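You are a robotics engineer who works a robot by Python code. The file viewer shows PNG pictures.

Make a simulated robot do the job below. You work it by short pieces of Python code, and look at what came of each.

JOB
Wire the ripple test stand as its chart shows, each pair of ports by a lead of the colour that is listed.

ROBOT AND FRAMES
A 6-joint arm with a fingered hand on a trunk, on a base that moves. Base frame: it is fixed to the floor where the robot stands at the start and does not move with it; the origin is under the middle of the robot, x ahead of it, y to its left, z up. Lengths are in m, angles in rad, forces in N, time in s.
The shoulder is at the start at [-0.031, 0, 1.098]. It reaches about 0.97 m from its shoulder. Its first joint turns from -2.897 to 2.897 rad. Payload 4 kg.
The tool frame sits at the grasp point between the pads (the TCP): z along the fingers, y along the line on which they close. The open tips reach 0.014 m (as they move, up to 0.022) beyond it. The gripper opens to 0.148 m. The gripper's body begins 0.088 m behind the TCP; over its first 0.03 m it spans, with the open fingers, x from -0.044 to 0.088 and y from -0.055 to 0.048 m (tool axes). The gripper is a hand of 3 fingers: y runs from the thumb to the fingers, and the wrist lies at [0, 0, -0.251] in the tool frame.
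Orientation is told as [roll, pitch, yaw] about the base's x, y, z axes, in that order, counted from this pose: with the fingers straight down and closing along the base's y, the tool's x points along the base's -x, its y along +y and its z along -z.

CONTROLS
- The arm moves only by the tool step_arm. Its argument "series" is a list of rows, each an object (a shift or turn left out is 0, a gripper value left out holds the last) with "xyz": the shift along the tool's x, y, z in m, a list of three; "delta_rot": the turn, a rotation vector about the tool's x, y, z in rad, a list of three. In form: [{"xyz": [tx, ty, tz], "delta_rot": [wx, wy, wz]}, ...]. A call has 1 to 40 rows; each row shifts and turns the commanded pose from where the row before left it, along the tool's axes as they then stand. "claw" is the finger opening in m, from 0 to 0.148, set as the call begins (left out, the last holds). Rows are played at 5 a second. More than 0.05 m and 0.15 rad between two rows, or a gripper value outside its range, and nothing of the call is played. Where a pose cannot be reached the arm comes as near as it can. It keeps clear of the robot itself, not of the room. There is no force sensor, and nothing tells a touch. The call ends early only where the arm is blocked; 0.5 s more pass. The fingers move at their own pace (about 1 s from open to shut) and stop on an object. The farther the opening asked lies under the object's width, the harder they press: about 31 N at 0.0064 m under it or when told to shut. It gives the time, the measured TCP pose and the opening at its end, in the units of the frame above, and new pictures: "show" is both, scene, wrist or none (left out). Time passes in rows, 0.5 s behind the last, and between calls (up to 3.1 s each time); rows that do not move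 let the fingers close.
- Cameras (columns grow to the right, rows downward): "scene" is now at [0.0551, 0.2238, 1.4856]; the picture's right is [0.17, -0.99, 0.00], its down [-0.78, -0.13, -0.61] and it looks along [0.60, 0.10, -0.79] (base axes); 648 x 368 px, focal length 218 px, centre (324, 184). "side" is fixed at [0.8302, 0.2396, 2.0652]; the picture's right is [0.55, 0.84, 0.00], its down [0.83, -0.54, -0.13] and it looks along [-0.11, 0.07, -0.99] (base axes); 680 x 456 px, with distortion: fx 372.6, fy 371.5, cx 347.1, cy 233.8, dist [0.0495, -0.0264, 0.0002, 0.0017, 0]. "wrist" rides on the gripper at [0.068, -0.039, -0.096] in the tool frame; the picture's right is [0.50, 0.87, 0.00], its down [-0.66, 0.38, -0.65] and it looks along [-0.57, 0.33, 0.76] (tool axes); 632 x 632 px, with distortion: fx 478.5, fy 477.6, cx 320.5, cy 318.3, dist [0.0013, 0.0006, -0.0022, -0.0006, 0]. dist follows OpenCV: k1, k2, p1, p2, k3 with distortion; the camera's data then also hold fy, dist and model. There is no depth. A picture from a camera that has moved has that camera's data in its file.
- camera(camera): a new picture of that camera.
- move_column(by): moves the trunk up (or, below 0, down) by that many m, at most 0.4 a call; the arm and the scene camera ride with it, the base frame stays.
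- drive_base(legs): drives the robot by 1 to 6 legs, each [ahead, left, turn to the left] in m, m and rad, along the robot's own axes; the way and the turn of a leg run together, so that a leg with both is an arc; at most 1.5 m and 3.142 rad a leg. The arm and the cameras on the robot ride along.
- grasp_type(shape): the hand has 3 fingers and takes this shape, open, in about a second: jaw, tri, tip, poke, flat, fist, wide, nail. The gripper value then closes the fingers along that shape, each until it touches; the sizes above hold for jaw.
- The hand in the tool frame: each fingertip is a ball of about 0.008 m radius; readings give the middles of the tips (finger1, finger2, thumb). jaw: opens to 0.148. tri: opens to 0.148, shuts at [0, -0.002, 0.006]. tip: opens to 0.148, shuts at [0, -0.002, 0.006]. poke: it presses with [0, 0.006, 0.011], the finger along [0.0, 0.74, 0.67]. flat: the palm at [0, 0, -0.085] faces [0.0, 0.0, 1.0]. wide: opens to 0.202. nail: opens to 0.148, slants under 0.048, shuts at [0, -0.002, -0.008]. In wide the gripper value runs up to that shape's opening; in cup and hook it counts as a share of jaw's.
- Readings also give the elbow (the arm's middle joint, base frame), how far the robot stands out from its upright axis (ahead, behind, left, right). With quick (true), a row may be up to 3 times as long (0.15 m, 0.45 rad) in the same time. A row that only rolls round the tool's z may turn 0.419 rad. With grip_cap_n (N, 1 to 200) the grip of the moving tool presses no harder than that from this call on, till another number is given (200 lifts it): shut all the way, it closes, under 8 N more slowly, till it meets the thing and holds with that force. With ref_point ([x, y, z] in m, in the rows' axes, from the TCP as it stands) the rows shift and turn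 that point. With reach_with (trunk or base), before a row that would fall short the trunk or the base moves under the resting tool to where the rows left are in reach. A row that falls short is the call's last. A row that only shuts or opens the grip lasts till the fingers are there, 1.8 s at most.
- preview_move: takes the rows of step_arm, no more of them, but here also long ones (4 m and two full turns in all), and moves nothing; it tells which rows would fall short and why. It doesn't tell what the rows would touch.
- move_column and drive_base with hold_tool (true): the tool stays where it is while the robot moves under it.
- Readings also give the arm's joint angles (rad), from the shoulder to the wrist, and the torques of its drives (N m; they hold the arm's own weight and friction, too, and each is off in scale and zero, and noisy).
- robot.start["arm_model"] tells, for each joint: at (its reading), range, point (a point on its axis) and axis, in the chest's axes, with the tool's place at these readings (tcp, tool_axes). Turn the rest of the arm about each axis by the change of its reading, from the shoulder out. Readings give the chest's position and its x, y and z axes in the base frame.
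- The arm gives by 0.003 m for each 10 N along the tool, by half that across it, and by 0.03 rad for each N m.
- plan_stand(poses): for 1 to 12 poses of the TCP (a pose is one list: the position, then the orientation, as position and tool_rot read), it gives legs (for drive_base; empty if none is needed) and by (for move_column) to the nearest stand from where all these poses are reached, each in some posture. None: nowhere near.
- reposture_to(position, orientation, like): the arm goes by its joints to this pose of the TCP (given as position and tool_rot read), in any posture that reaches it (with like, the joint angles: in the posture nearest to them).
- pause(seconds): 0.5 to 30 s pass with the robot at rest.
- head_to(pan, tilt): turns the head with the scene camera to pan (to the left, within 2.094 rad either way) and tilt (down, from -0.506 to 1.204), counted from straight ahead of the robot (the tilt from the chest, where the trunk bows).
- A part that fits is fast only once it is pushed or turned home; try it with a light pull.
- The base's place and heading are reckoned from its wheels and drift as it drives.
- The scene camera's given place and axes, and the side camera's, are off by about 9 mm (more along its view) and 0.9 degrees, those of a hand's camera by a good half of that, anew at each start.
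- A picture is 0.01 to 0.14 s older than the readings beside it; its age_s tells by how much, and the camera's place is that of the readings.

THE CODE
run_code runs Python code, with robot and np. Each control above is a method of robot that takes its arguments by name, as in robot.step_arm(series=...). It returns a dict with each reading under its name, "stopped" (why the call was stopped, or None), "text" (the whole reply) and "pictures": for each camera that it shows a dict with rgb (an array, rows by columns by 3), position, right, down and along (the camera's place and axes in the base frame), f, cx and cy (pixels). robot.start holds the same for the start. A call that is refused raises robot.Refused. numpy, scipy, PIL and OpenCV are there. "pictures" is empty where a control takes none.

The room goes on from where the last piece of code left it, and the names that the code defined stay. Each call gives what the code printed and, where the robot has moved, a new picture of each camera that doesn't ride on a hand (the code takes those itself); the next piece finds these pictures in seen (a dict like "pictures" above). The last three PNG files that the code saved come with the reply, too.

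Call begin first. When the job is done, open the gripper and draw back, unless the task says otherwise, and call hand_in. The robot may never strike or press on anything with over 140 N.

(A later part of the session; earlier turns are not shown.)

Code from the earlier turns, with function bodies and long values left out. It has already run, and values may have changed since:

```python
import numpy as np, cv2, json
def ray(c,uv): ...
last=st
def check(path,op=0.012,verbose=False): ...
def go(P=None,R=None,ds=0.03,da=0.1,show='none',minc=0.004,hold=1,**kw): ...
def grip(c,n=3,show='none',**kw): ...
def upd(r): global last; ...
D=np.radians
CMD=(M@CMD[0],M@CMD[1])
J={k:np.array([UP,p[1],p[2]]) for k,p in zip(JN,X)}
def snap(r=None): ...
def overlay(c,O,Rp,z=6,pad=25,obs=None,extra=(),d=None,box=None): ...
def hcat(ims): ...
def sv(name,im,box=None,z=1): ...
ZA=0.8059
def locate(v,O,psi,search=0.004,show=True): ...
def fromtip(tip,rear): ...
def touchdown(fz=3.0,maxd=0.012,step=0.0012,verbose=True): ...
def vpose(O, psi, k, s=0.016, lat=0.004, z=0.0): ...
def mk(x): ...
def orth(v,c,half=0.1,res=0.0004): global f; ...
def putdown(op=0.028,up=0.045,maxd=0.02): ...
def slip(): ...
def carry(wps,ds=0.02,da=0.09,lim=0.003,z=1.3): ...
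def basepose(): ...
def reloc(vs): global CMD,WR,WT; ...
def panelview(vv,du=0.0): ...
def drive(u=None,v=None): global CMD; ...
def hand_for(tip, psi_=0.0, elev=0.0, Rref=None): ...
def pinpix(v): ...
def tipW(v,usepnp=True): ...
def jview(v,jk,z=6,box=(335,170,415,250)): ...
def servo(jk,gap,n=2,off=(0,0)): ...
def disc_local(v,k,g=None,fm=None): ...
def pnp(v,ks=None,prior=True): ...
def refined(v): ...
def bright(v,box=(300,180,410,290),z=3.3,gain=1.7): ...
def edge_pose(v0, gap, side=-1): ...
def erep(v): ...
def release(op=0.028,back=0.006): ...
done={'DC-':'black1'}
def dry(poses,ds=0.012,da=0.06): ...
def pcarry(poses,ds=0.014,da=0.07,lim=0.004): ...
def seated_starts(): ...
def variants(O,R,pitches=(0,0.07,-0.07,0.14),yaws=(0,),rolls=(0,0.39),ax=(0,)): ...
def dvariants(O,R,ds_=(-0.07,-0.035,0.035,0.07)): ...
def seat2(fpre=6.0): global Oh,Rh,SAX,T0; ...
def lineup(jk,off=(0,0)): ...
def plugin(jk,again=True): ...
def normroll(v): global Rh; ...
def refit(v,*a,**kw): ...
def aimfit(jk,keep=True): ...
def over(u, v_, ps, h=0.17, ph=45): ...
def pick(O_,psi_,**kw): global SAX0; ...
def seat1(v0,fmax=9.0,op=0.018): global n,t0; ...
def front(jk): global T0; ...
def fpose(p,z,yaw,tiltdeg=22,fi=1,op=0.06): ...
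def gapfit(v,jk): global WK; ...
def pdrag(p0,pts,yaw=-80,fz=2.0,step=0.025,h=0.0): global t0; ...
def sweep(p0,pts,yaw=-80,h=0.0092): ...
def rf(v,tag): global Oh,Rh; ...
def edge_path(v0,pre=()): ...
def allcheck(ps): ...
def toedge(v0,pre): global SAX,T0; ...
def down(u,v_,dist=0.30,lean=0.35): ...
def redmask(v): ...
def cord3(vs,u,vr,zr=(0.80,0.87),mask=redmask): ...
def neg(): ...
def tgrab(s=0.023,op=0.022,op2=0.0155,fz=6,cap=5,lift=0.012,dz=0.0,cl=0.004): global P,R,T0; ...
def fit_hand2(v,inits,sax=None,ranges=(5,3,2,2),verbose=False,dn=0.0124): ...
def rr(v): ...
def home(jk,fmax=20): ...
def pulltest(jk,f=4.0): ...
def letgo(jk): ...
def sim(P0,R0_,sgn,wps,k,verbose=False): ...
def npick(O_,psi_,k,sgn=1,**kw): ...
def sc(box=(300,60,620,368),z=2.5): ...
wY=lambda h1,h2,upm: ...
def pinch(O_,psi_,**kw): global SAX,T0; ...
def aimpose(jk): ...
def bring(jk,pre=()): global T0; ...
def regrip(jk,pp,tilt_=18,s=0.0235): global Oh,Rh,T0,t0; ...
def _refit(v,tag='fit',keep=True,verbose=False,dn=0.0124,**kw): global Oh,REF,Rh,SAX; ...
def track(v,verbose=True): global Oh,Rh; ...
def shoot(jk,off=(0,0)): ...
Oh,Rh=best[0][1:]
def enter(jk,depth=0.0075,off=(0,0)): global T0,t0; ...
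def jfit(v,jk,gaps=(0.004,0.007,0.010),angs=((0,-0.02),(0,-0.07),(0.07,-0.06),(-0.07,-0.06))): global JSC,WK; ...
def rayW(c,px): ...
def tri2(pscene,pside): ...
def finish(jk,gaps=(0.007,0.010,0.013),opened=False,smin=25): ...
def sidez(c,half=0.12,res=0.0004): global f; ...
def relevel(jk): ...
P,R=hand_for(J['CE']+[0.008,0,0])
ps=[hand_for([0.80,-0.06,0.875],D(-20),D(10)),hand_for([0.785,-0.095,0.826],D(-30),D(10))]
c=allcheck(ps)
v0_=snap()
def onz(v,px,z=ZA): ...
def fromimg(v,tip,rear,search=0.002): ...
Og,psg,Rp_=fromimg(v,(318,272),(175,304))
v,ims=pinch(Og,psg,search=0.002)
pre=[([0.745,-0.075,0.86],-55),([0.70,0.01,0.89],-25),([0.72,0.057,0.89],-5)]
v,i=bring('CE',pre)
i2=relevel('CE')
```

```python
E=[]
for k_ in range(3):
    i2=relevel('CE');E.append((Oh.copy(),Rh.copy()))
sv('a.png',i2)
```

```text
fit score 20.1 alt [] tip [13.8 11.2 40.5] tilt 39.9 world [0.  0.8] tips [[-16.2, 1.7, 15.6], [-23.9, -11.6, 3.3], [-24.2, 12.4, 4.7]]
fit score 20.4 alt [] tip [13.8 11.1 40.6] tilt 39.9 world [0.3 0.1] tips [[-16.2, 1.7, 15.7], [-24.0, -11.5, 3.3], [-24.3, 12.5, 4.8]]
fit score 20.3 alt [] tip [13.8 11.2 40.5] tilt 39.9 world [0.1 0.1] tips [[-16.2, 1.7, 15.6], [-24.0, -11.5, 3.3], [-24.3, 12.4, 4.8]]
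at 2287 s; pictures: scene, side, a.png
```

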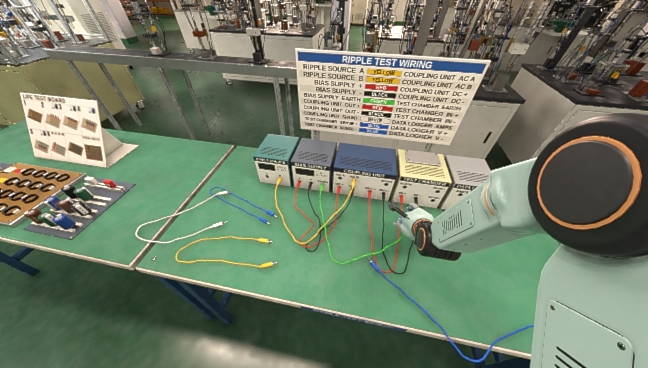

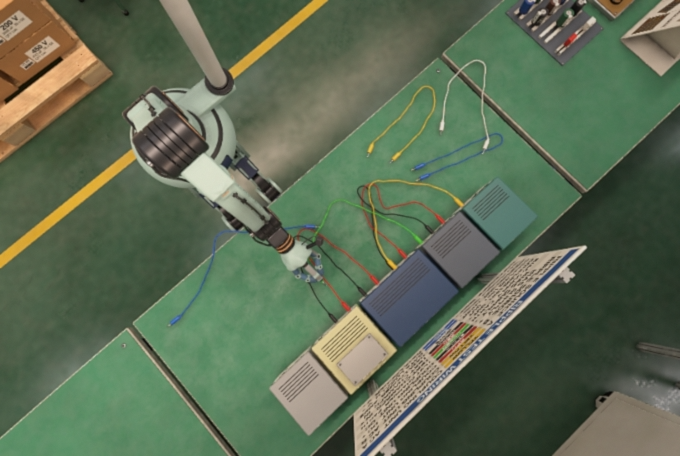

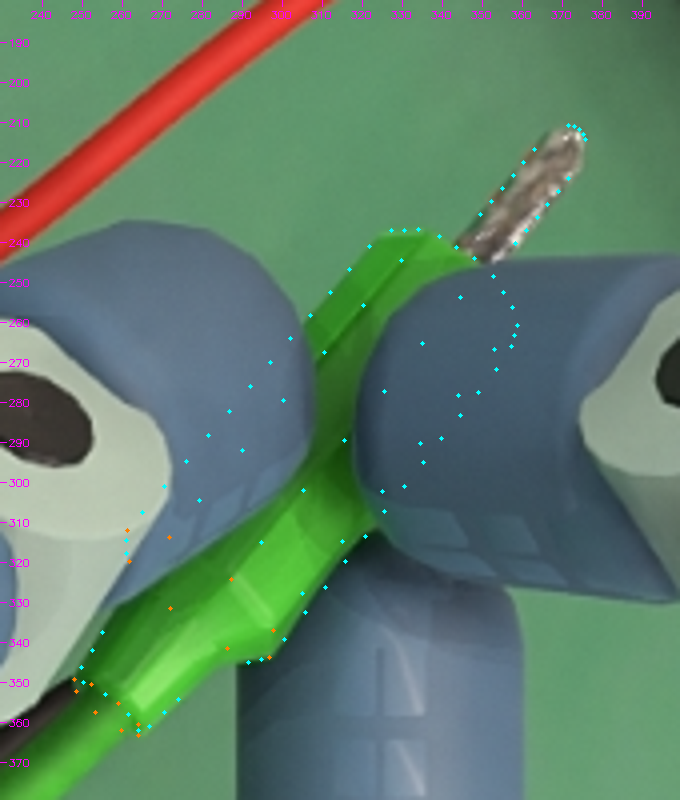

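```python
print(allcheck([hand_for(J['CE']+[0.008,0,0])]))
ok=shoot('CE')
```

```text
{'ok': True, 'margin': 0.446, 'dq': 0.044, 'q': array([-0.04,  0.64,  1.75,  0.04, -0.28,  1.01]), 'sing': 0.28, 'table': 0.083, 'box': 0.0128, 'chart': 0.2028}
track [ 0.9 -0.1 -0.4]
[[-9.0, 1.1, 0.5, 1.6, -0.3], [-7.5, 1.0, -1.2, 0.6, 0.5], [-6.3, -0.3, 0.6, 0.8, 0.5], [-4.7, -0.1, 0.4, -1.1, 0.5], [-2.9, 0.3, 0.3, -0.7, 0.5], [-1.9, 0.4, -0.9, 0.0, 0.5], [-1.6, -0.6, 0.1, -0.8, 0.5], [-1.5, -0.5, 0.1, 0.8, 0.5], [-0.5, -0.3, 0.0, -0.1, 0.5], [0.9, 0.0, -1.3, 0.8, 0.5], [2.0, 0.1, -0.4, -1.2, 0.5], [3.1, -0.5, -0.2, 0.5, 0.5], [4.9, -0.1, -0.1, -1.1, 0.5], [6.4, -0.6, 0.2, 2.0, 0.5], [7.9, -0.3, -0.3, 3.2, 1.4]]
entered True
at 2297 s; pictures: scene, side, b.png, c.png
```

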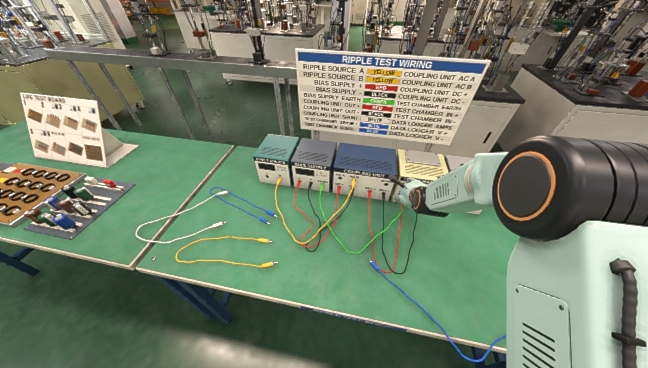

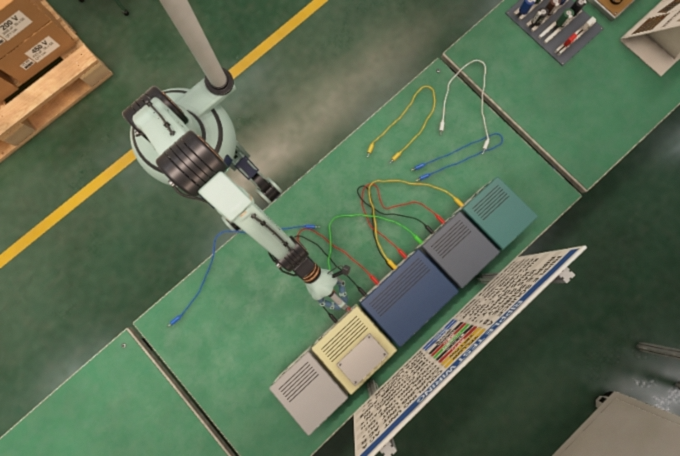

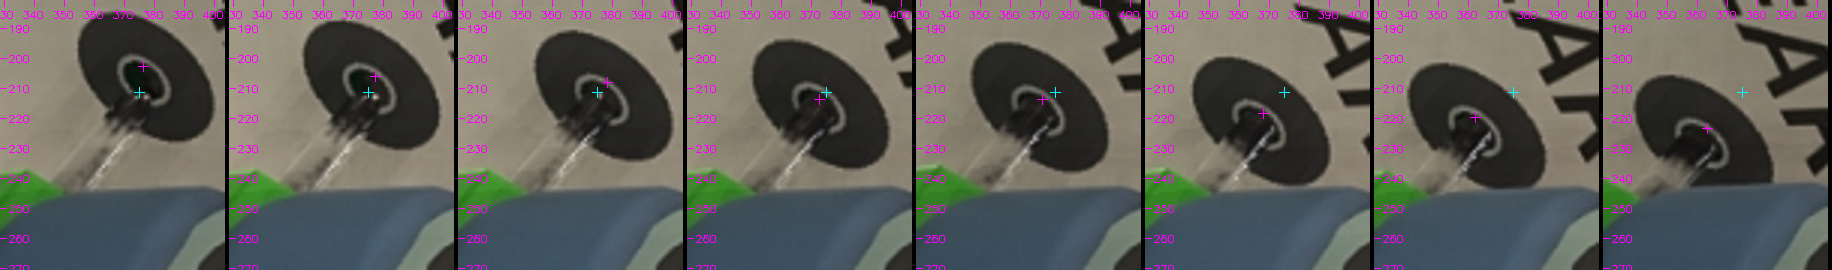

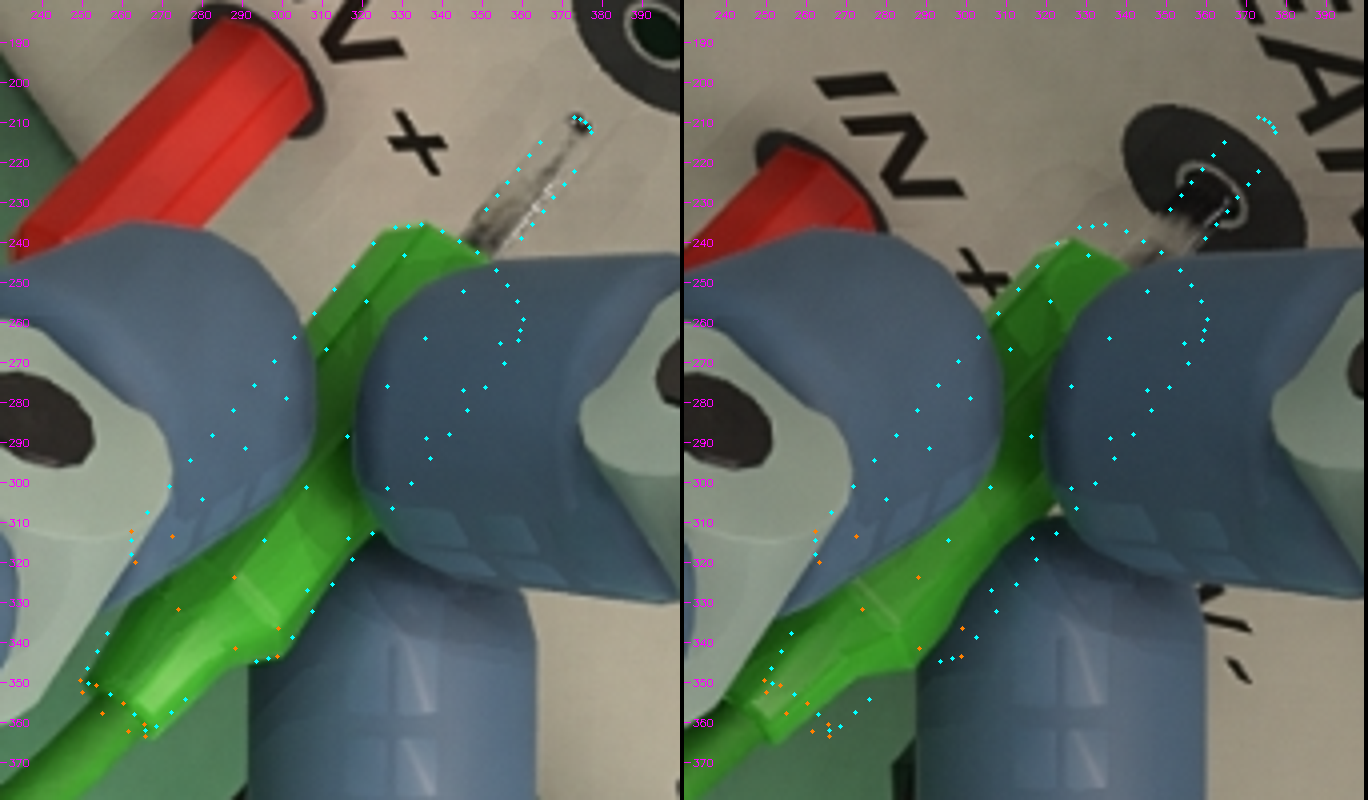

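```python
x=finish('CE')
```

```text
CE gap mm 12.4 lat [-0.1  0.1] yaw,pitch [-0.4 -5.8] score 34.8
regrip err [ 0.7 -0.1  0.1] r [11.5 11.2 12.6] F [-1.1 -0.2  1.2]
[(6.5, 4.1, 1.5), (8.2, 5.5, 1.5), (11.0, 5.3, 2.0), (12.5, 6.0, 2.3), (13.6, 5.0, 0.4), (14.4, 7.8, 1.5), (15.6, 12.2, 3.0), (18.4, 12.8, 2.8), (20.4, 13.3, 2.3), (21.2, 16.7, 2.5), (21.5, 19.8, 1.6), (22.4, 22.1, 0.9)] lat [-0.1  1.5] [-22.1  -1.1   0.9] slip 2.6
pull [ 4.5  0.4 -0.5] depth 19.8
re-press [-4.3  0.9  1.8]
CE gap mm 0.5 lat [0.2 0.3] yaw,pitch [-0.3 -0.7] score 44.4
at 2322 s; pictures: scene, side, a.png
```

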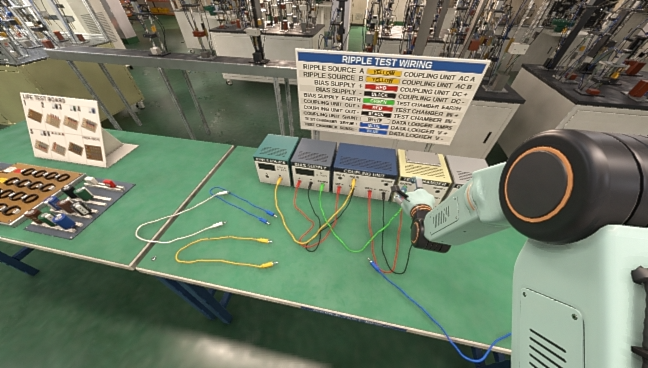

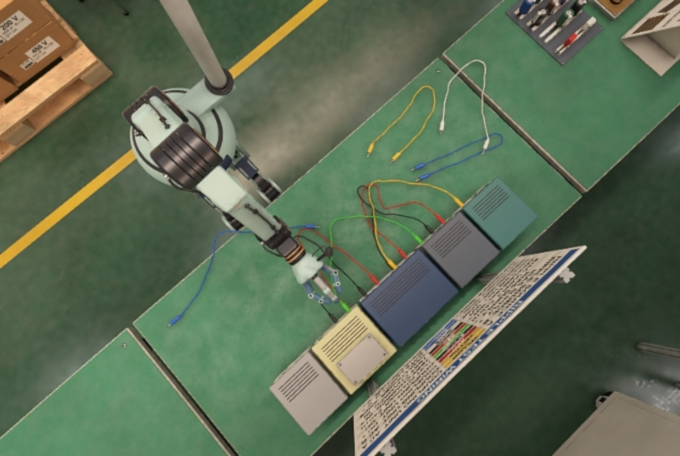

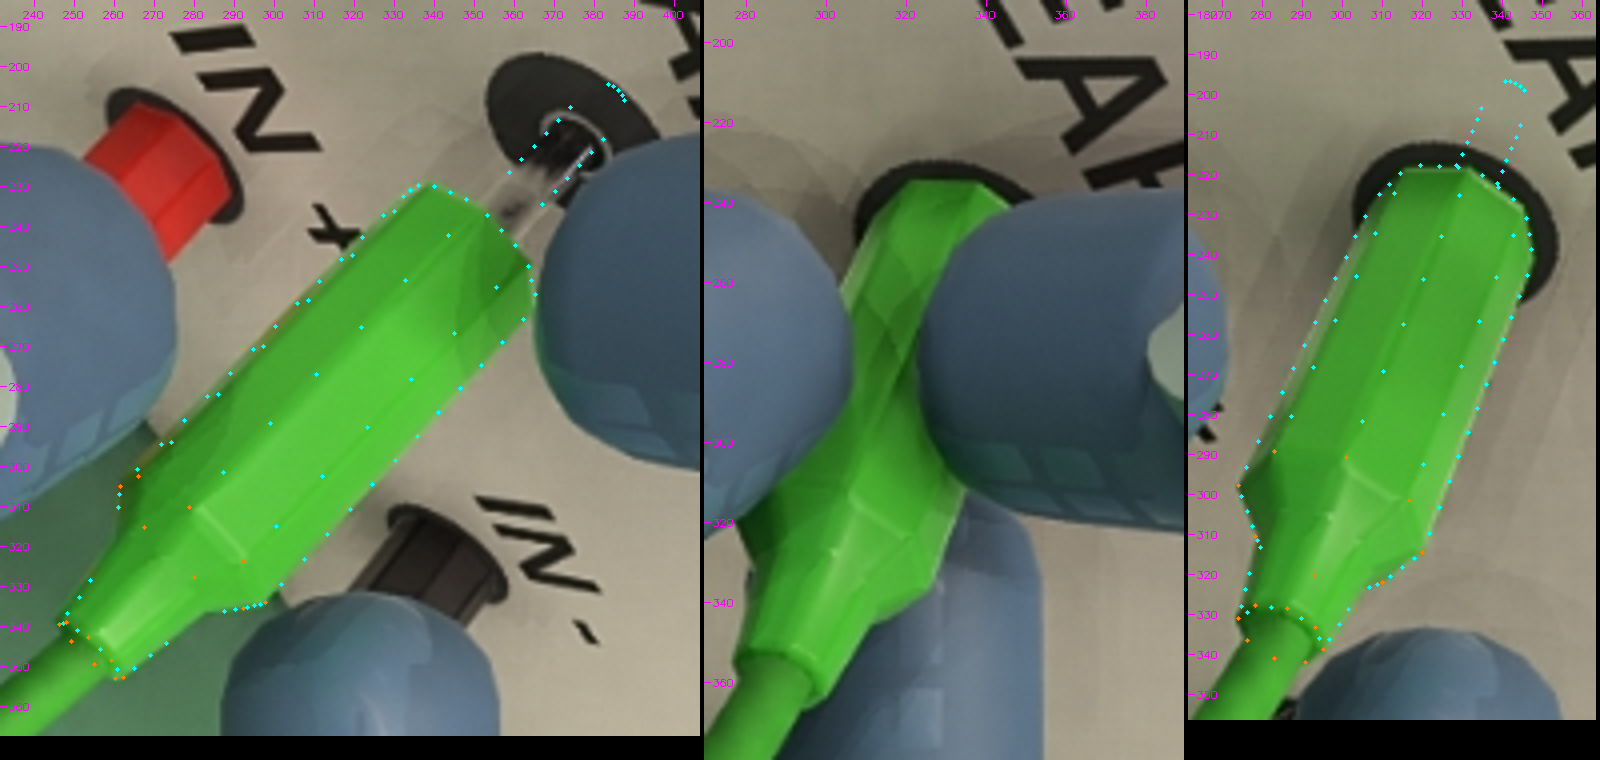

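```python
done['CE']='green'
go([0.73,0.03,1.03]);grip(0.14,n=2,grip_cap_n=200)
v1=down(0.63,0.12,0.27)
im1=orth(v1,(0.63,0.12),0.07,0.0002)
v=down(0.70,0.03,0.34)
drive(0.205,-0.10);HEAD=np.array([basepose()[0]+0.06,basepose()[1]+0.23,1.50])
vs=[panelview(-0.03),panelview(-0.16)];reloc(vs)
v=down(0.58,-0.36,0.30)
im=orth(v,(0.57,-0.37),0.07,0.0002)
sv('a.png',hcat([im1,im]))
```

```text
base [ 0.197 -0.104  0.   ]
reloc [['S-', 'V-', 'SH', 'S+', 'AMPS', 'V+'], ['S-', 'V-', 'S+', 'AMPS', 'V+']] [ 0.3 -1.9  0.2 -1.9] rms 0.23 base [ 0.198 -0.105 -0.001]
at 2341 s; pictures: scene, side, a.png
```

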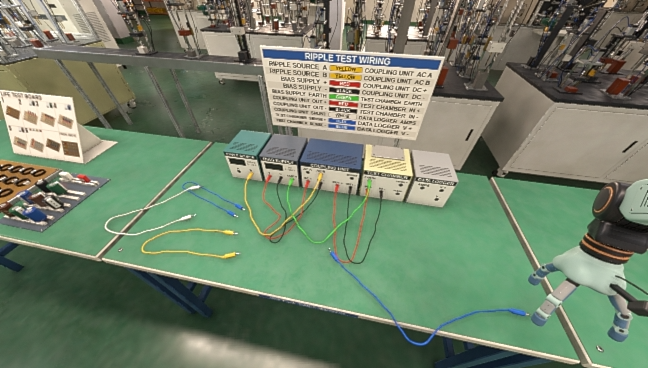

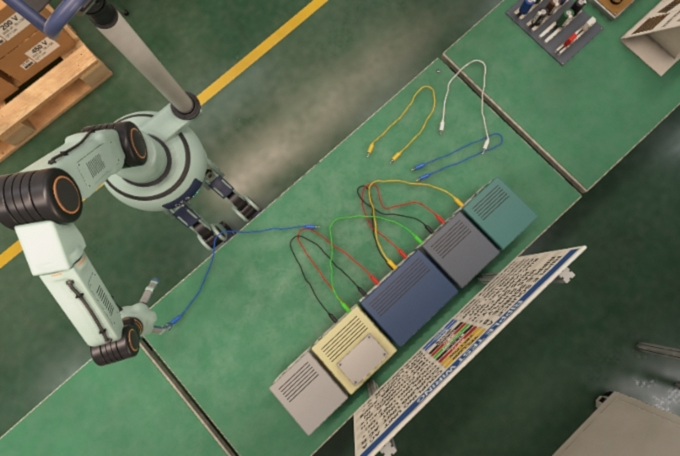

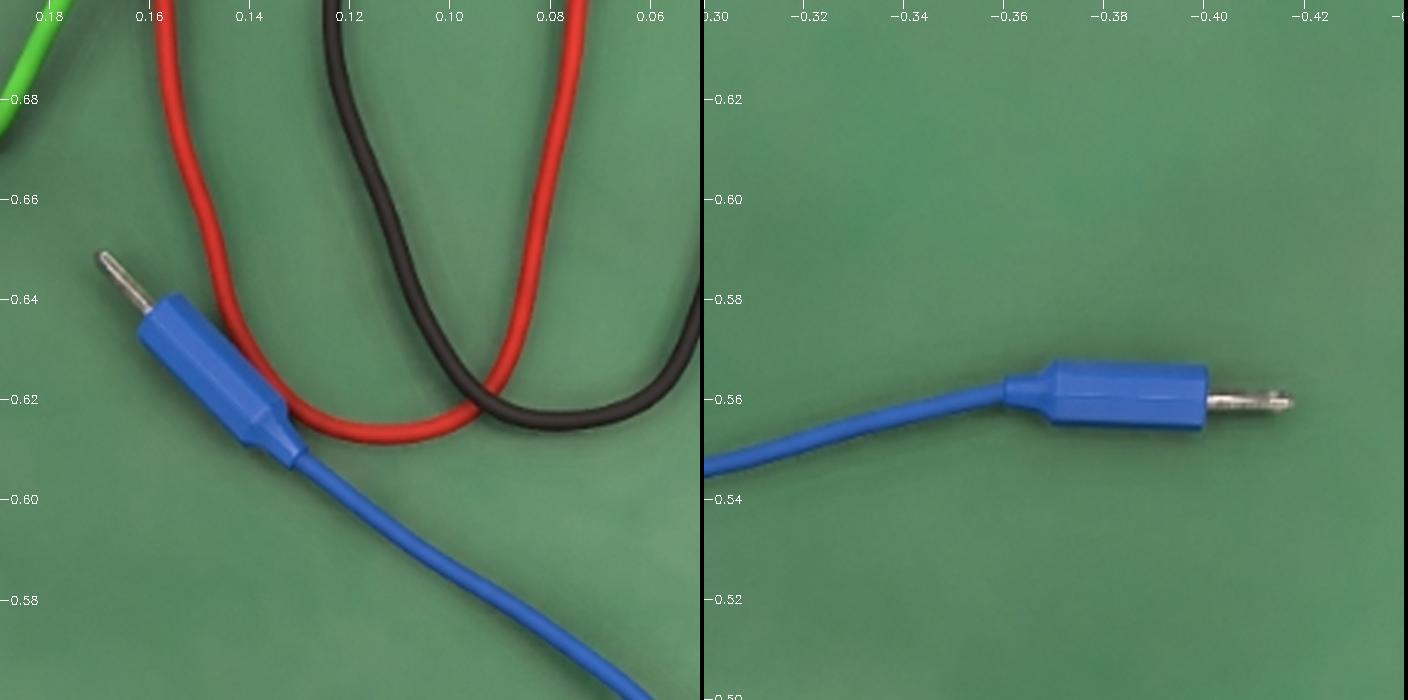

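```python
Ob,psb,Rp_=locate(v,[0.560,-0.4005,ZA],D(-92),search=0.002)
up_=[((0.57,-0.37,0.88),-90,10),((0.59,-0.31,1.0),-80,30),((0.60,-0.24,1.13),-65,45),((0.60,-0.25,1.22),-55,52),((0.61,-0.30,1.30),-50,55),((0.63,-0.33,1.40),-45,55),((0.64,-0.35,1.47),-45,55),((0.64,-0.39,1.52),-45,55)]
dn_=[((0.635,-0.40,1.465),-45,55),((0.635,-0.32,1.39),-40,55),((0.635,-0.20,1.27),-30,52),((0.65,-0.12,1.17),-25,48),((0.70,-0.12,1.07),-45,38),((0.715,-0.20,0.96),-70,25),((0.715,-0.28,0.88),-80,10),((0.715,-0.315,0.825),-85,0)]
P0,R0_=vpose(Ob,psb,-1,z=0.02);r_=sim(P0,R0_,1,up_+dn_,-1);print(r_);assert r_['m']>0.1 and r_['head']>0.16
ims=npick(Ob,psb,-1,search=0.002)
sv('a.png',hcat(ims));print(rr(snap()),last['opening'])
```

```text
plug [ 0.561  -0.4     0.8058] psi -92.5 roll 19.0 n 56 cost 25
{'m': 0.37, 'sing': 0.51, 'head': 0.22, 'dq': 0.15, 'cl': 0.147}
plug [ 0.5599 -0.4005  0.8061] psi -92.2 roll 2.0 n 56 cost 8
down op 0.0248 err [-0.7 -0.7 -0.1] tq [1.01, -17.66, 0.66, -3.82, 0.01, 0.0, -0.1] [[-14.7, 15.6, 2.8], [2.2, -14.5, 2.5], [-32.6, -15.4, 2.4]]
shut op 0.0158 err [ 0.3 -0.3 -1.6] tq [1.59, -17.46, 1.05, -2.73, 0.0, 0.16, -0.13] [[-14.2, 12.5, 1.8], [-3.1, -10.5, 1.4], [-27.6, -11.7, 1.4]]
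up op 0.0157 err [ 1.6 -1.1 17.9] tq [1.86, -18.65, 0.72, -4.7, -0.05, 0.12, -0.11] [[-14.5, 14.4, 19.8], [-2.3, -9.2, 21.0], [-25.5, -9.7, 22.1]]
[16.8 13.4 13.7] 0.0157
at 2361 s; pictures: scene, side, a.png
```

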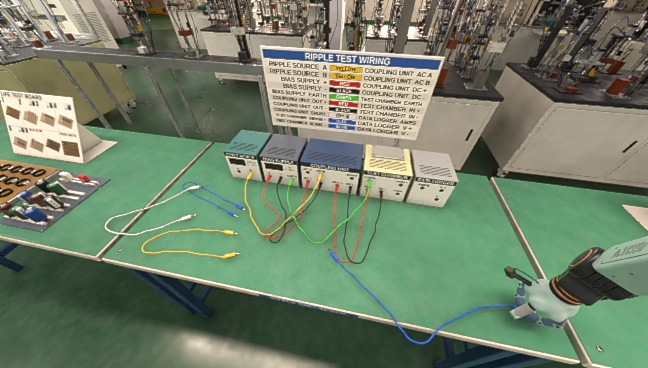

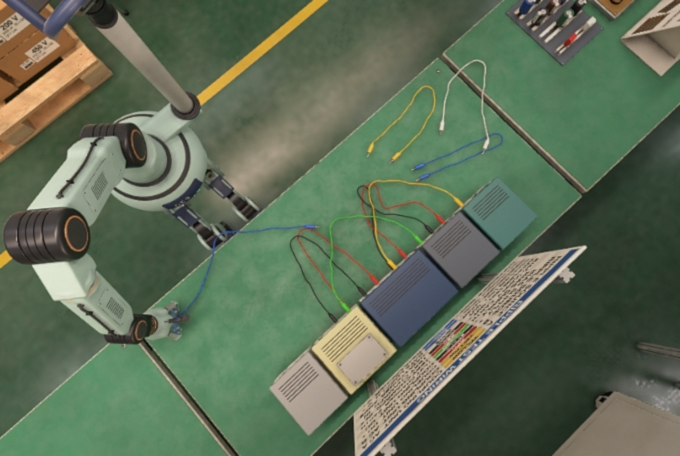

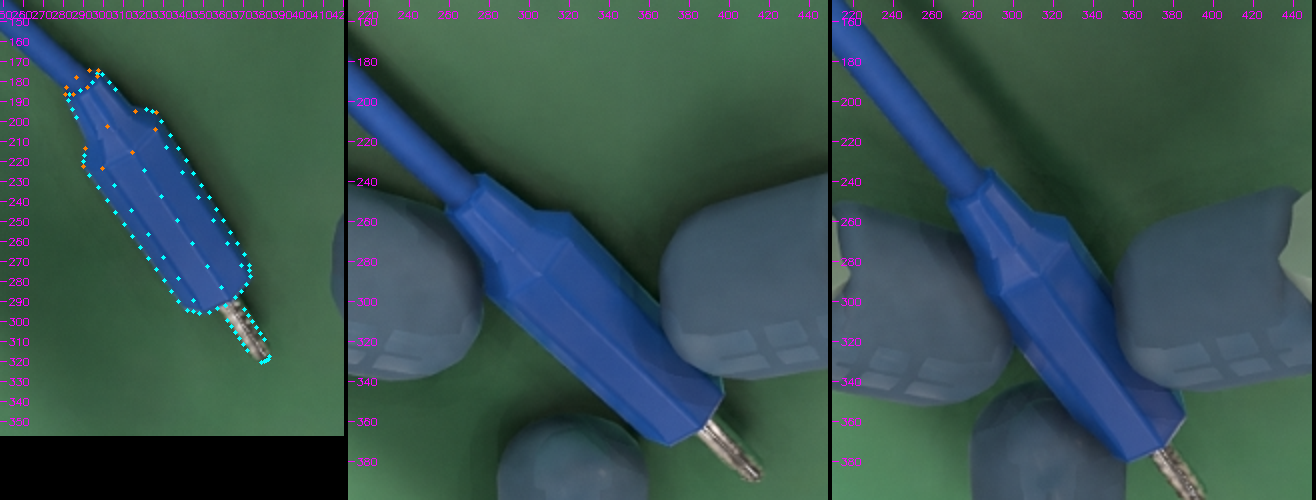

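```python
ims=carry(up_[:3],ds=0.015,da=0.07);S=[sc((300,170,600,368),2)]
if slip()<0.003: ims+=carry(up_[3:5],ds=0.011,da=0.07);S.append(sc((300,170,600,368),2))
if slip()<0.003: ims+=carry(up_[5:],ds=0.011,da=0.07);upd(robot.pause(seconds=2));S.append(sc((300,170,600,368),2))
sv('b.png',hcat(S));sv('a.png',hcat(ims[::2]))
```

```text
[ 0.57 -0.37  0.88] slip 1.7 op 0.015 q [ 0.52  0.44  1.98 -0.15  0.51  0.66]
[ 0.59 -0.31  1.  ] slip 1.1 op 0.0153 q [ 0.22  0.15  2.1  -0.76  0.68  1.25]
[ 0.6  -0.24  1.13] slip 1.8 op 0.0147 q [-0.08 -0.12  2.14 -1.    0.92  1.3 ]
[ 0.6  -0.25  1.22] slip 1.2 op 0.0147 q [-0.06 -0.3   2.11 -1.03  0.9   1.06]
[ 0.61 -0.3   1.3 ] slip 1.4 op 0.0147 q [ 0.15 -0.35  1.96 -0.86  0.77  0.65]
[ 0.63 -0.33  1.4 ] slip 1.9 op 0.0145 q [ 0.32 -0.29  1.62 -0.48  0.83  0.13]
[ 0.64 -0.35  1.47] slip 1.9 op 0.0145 q [ 0.39 -0.19  1.31 -0.34  1.   -0.05]
[ 0.64 -0.39  1.52] slip 1.5 op 0.0146 q [ 0.54 -0.06  1.01 -0.18  1.13 -0.24]
at 2381 s; pictures: scene, side, b.png, a.png
```

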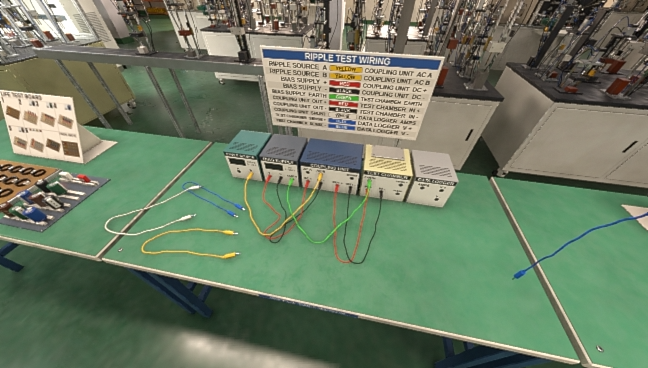

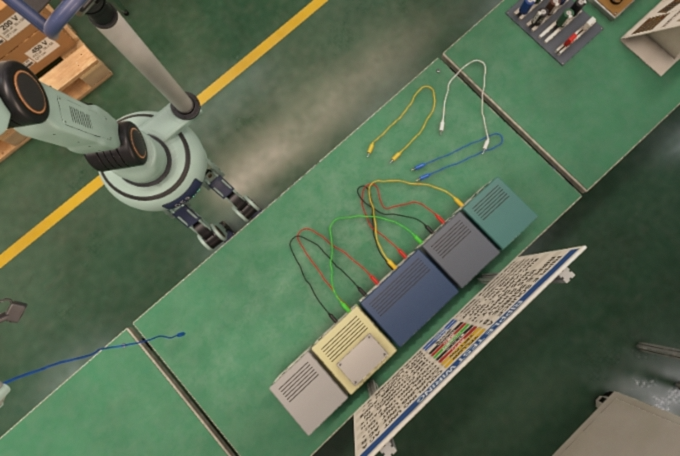

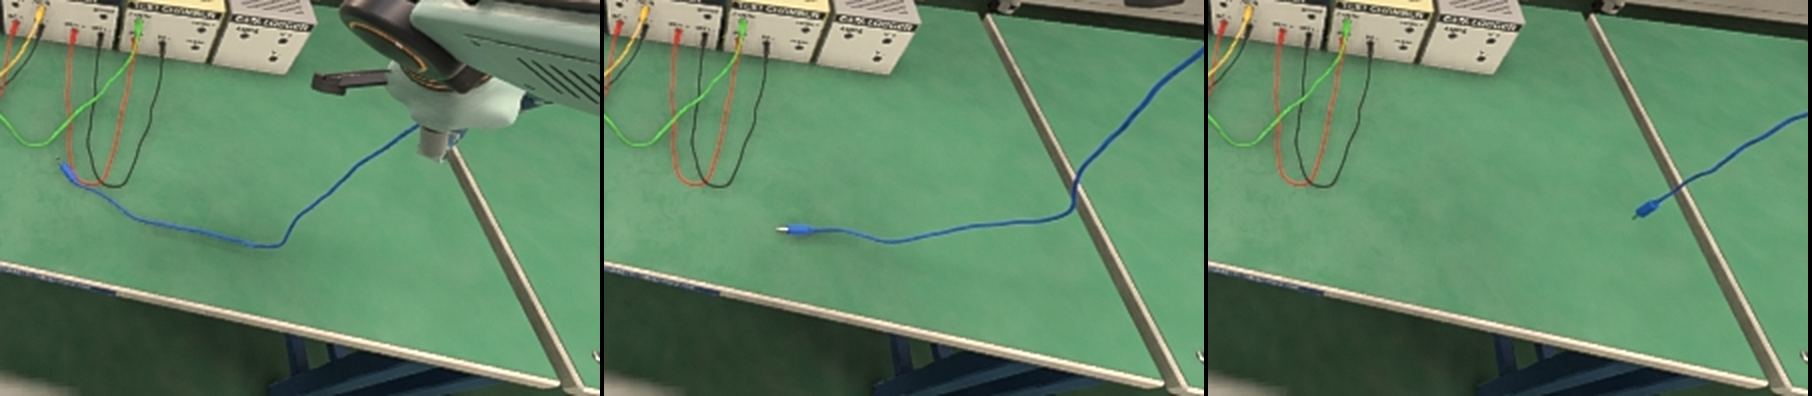

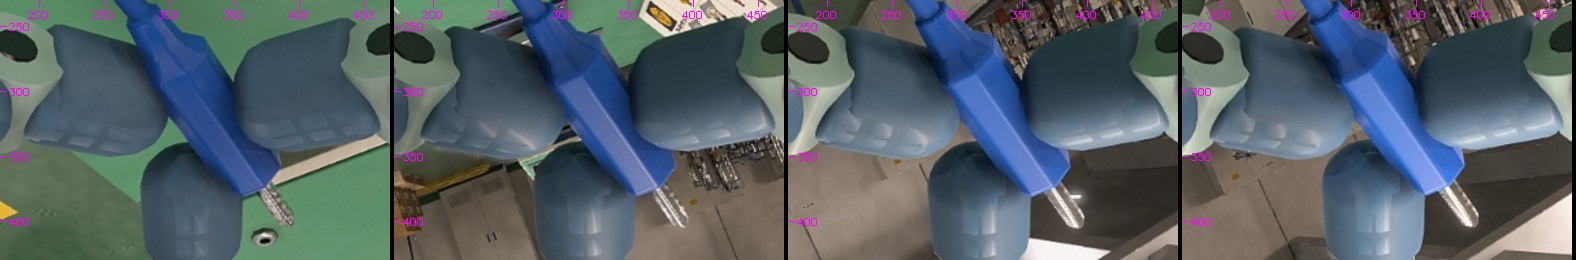

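```python
h_=tri2((519,275),(181,334));print(h_,h_-CMD[0])
ims=carry(dn_[:2],ds=0.011);s1=sc((300,170,600,368),2)
ims+=carry(dn_[2:],ds=0.014)
v=putdown()
go(CMD[0]+[-0.03,0,0.13]);s2=sc((300,170,600,368),2)
v=snap(grip(0.12,n=3,grip_cap_n=200,show='wrist'))
sv('a.png',hcat([s1,s2,v['rgb']]))
```

```text
[ 0.6209 -0.3812  0.8585] [-0.0191  0.0088 -0.6615]
[ 0.64 -0.4   1.46] slip 1.5 op 0.0146 q [ 0.55 -0.15  1.3  -0.18  0.93 -0.21]
[ 0.64 -0.32  1.39] slip 1.5 op 0.0146 q [ 0.33 -0.31  1.67 -0.39  0.76  0.03]
[ 0.64 -0.2   1.27] slip 1.5 op 0.0144 q [-0.02 -0.39  2.05 -0.74  0.64  0.47]
[ 0.65 -0.12  1.17] slip 1.5 op 0.0144 q [-0.23 -0.26  2.19 -1.03  0.59  0.88]
[ 0.7  -0.12  1.07] slip 2.1 op 0.0146 q [-0.24  0.12  1.96 -0.94  0.76  1.14]
[ 0.72 -0.2   0.96] slip 1.5 op 0.0144 q [-0.01  0.41  1.77 -0.62  0.76  1.15]
[ 0.72 -0.28  0.88] slip 1.5 op 0.0144 q [ 0.24  0.6   1.61 -0.19  0.71  0.77]
[ 0.72 -0.32  0.82] slip 1.5 op 0.0145 q [0.37 0.76 1.47 0.08 0.76 0.54]
at 2413 s; pictures: scene, side, a.png
```

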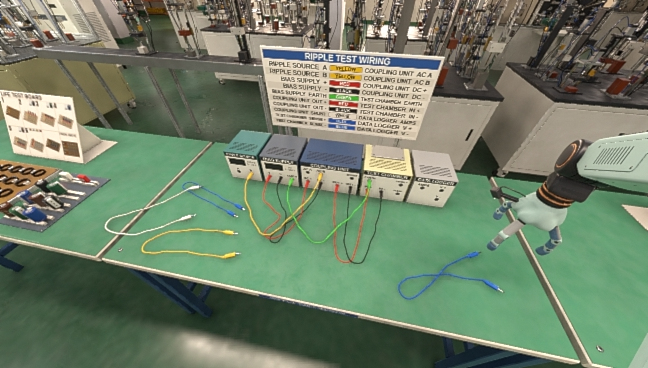

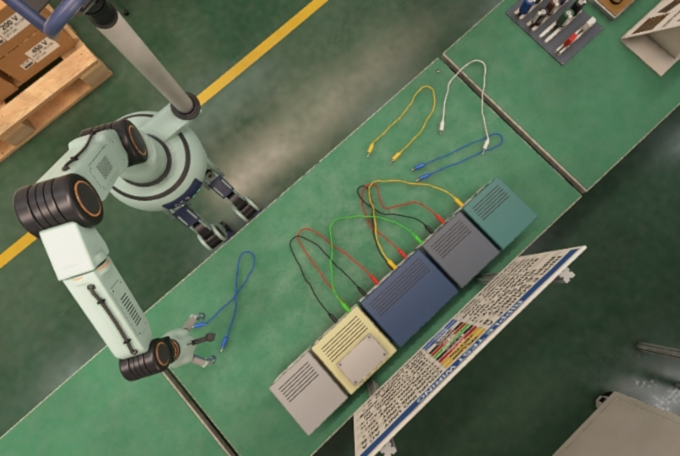

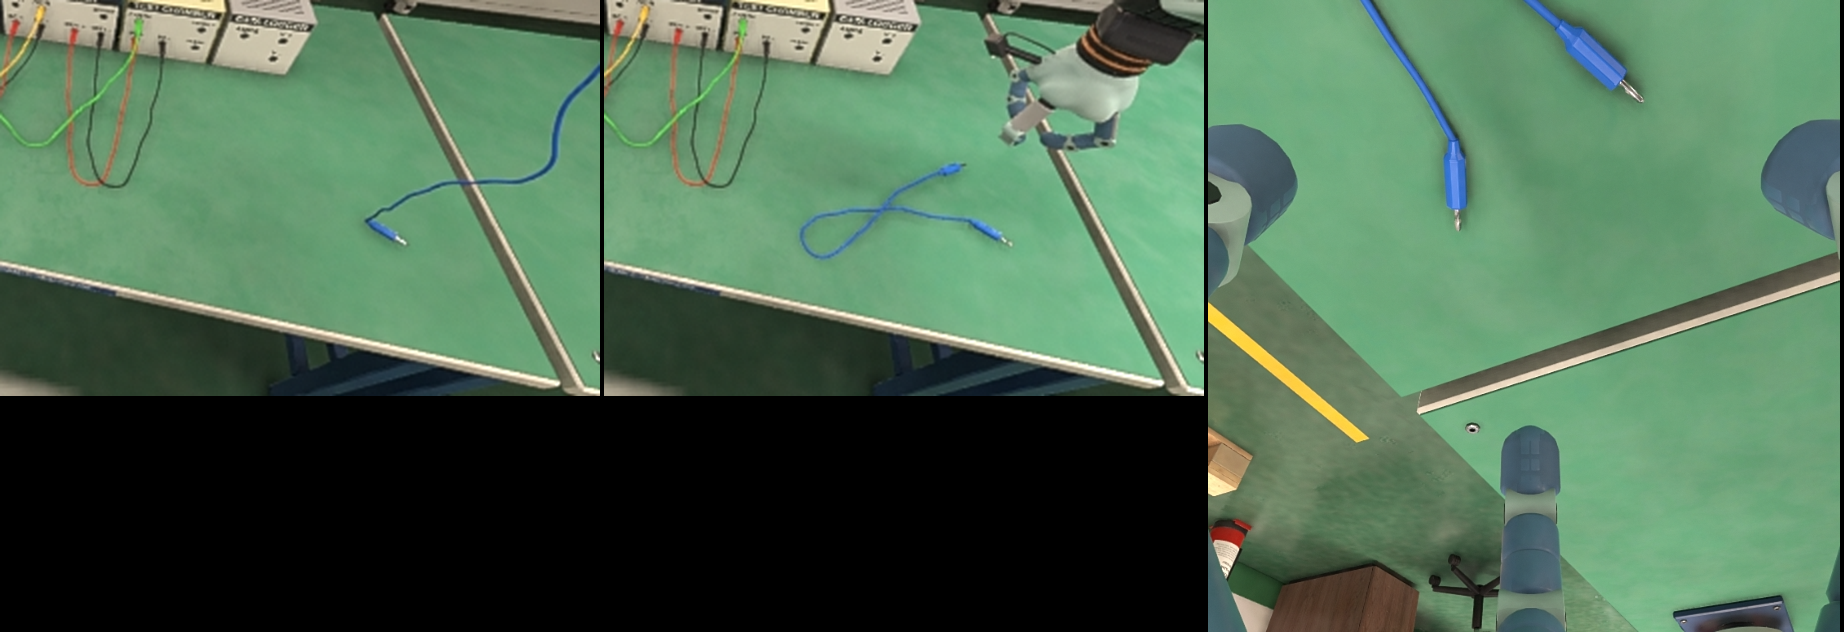

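```python
Ob,psb,Rp_=fromimg(v,(433,100),(351,26))
On,psn,Rp_=fromimg(v,(250,230),(246,141))
v,ims=pinch(Ob,psb,search=0.002)
sv('a.png',hcat(ims))
pre=[([0.71,-0.31,0.87],-65),([0.68,-0.17,0.96],-35),([0.72,-0.05,0.96],-5),([0.80,-0.06,0.90],0)]
v,i=bring('S-',pre)
i2=relevel('S-')
sv('a.png',hcat(ims+[i2]))
```

```text
plug [ 0.7297 -0.3267  0.8057] psi -62.6 roll -0.0 n 55 cost 12
plug [ 0.6183 -0.3518  0.8059] psi -118.5 roll -1.0 n 55 cost 14
plug [ 0.7299 -0.3266  0.8062] psi -62.7 roll 1.0 n 56 cost 14
down op 0.0148 err [ 0.5  0.2 -0.1] tq [-0.36, -13.44, 0.74, 0.13, 0.5, 1.16, -0.13] [[-9.5, 0.5, 22.8], [-22.9, -12.4, 2.5], [-22.9, 12.7, 4.1]]
shut op 0.0121 err [ 1.   1.9 -2.5] tq [0.32, -14.59, 0.78, 0.89, 0.62, 1.07, -0.13] [[-20.7, 1.6, 13.0], [-22.9, -11.6, 1.7], [-25.5, 11.0, 2.6]]
r [ 5.3 14.4 11. ]
held op 0.0115 tip [12.1  6.8 40.3] x [-3.1  0.   0.1 -4.1  0.9 -0. ] world psi,elev [-62.6  -0.8] n 24 c 14.9 tips [[-14.2, -1.6, 16.7], [-21.2, -12.1, 1.8], [-22.6, 11.6, 3.2]]
SAX0 -19.3
r [ 9.7 13.1 13.9]
{'ok': True, 'margin': 0.087, 'dq': 0.076, 'q': array([-0.09,  0.7 ,  1.99,  0.12, -0.68,  0.99]), 'sing': 0.68, 'table': 0.02, 'box': 0.0803, 'chart': 0.2703}
[ 0.692 -0.273  0.881] r [ 9.7 13.1 13.9] 0.0115
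[ 0.646 -0.147  0.971] r [ 9.7 15.  13.9] 0.0113
[ 0.679 -0.047  0.971] r [ 9.7 15.  13.9] 0.0113
[ 0.759 -0.06   0.911] r [ 9.7 15.  12.5] 0.0113
[ 0.821 -0.064  0.856] r [ 9.7 15.  12.5] 0.0113
fit score 21.1 alt [] tip [14.7  6.5 40. ] tilt 39.2 world [3.8 4.8] tips [[-13.9, 0.0, 17.7], [-23.9, -12.2, 3.6], [-22.0, 11.7, 4.2]]
fit score 20.5 alt [] tip [15.   6.7 39.9] tilt 39.6 world [0.3 0.5] tips [[-13.9, 1.0, 17.5], [-24.0, -12.0, 4.2], [-22.1, 12.0, 3.5]]
at 2452 s; pictures: scene, side, a.png
```

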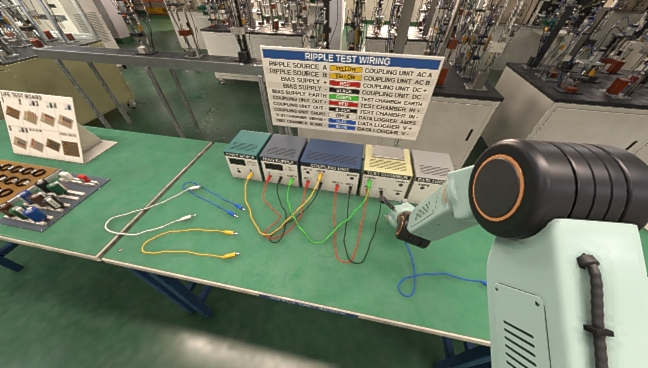

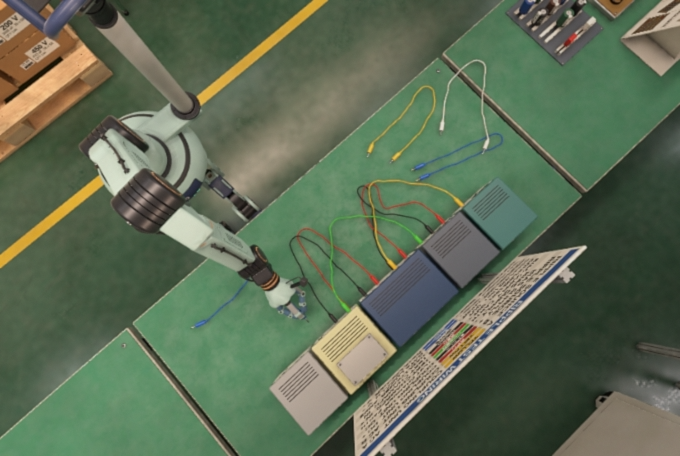

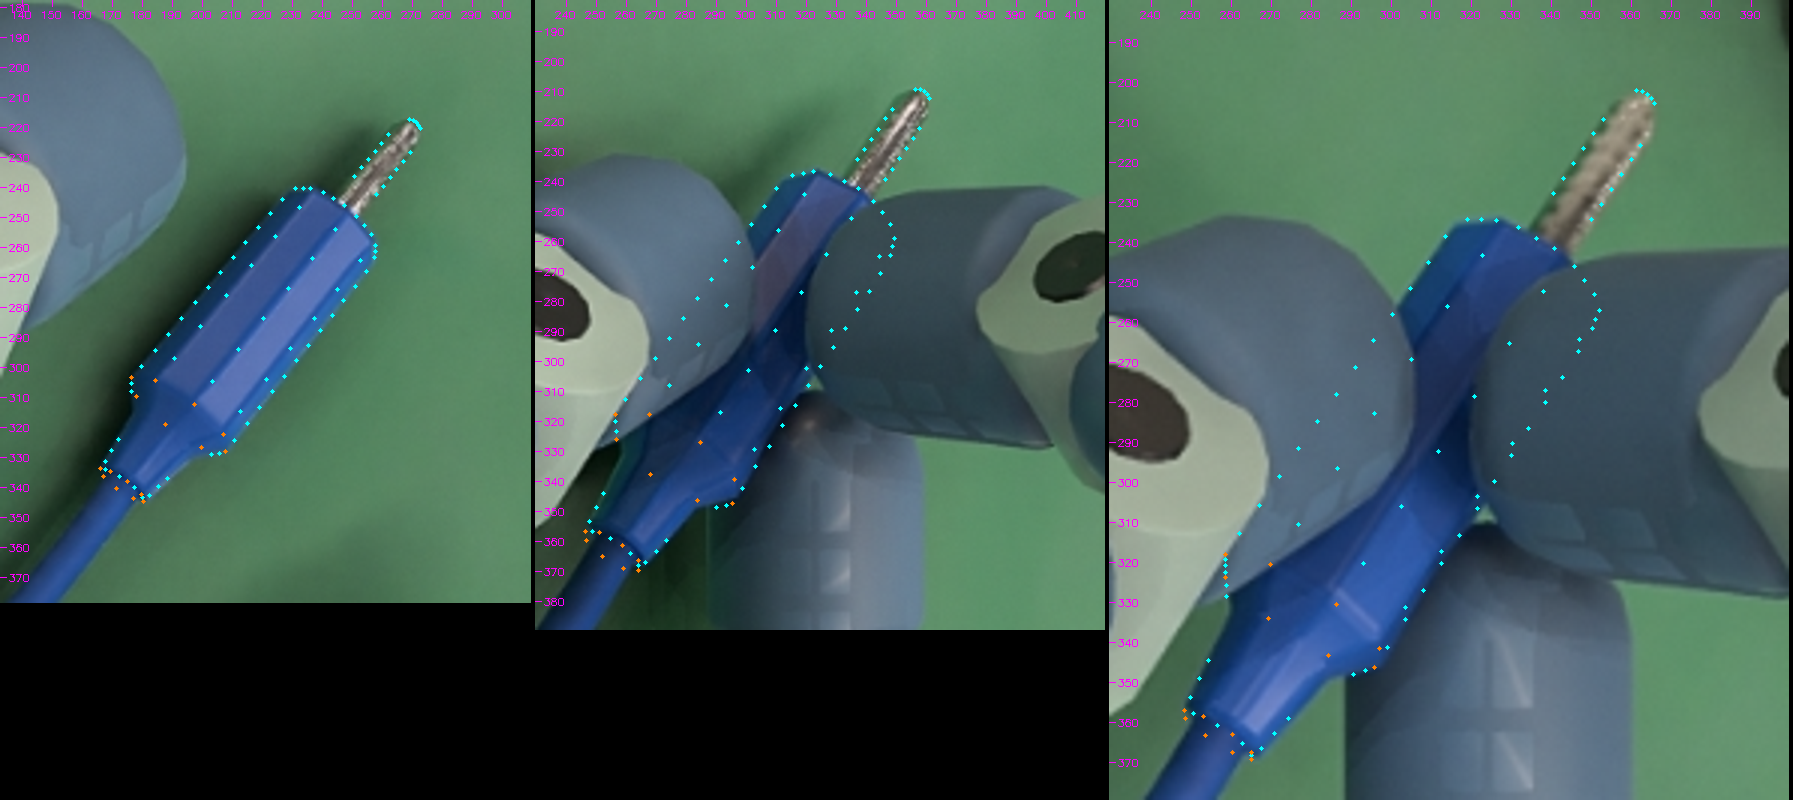

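```python
ok=shoot('S-')
```

```text
track [-0.4  0.1  0.4]
[[-8.6, -0.8, -0.1, 0.2, 0.0], [-6.9, -0.4, -0.2, 1.2, 0.0], [-4.8, 0.0, -0.3, 0.6, 0.0], [-3.9, 0.4, 0.8, 0.5, 0.0], [-1.7, 0.9, 0.9, 0.3, 0.0], [-1.5, -0.6, -0.3, -0.7, 0.0], [-1.4, -0.6, -0.2, -0.2, 0.0], [-1.6, 0.4, -0.2, -0.8, 0.0], [-1.4, -0.5, 0.9, -0.1, 0.0], [-1.7, 0.4, -0.4, 1.0, 0.0], [-0.5, -0.2, -0.4, 1.0, 0.0], [0.5, -0.2, -0.6, 1.1, 0.0], [1.5, 0.1, 0.3, -1.4, 0.0], [1.5, 0.1, 0.4, -0.4, 0.0], [3.8, -0.6, 0.4, -0.8, 0.0], [4.4, -0.4, -0.5, -0.0, 0.0], [5.7, 0.1, -0.3, 2.4, 0.0], [6.7, 0.8, -1.0, 3.2, 0.1], [7.2, 0.9, -1.0, 3.7, 0.1], [9.1, 0.8, 0.1, 4.1, 0.1]]
entered True
at 2463 s; pictures: scene, side, b.png, c.png
```

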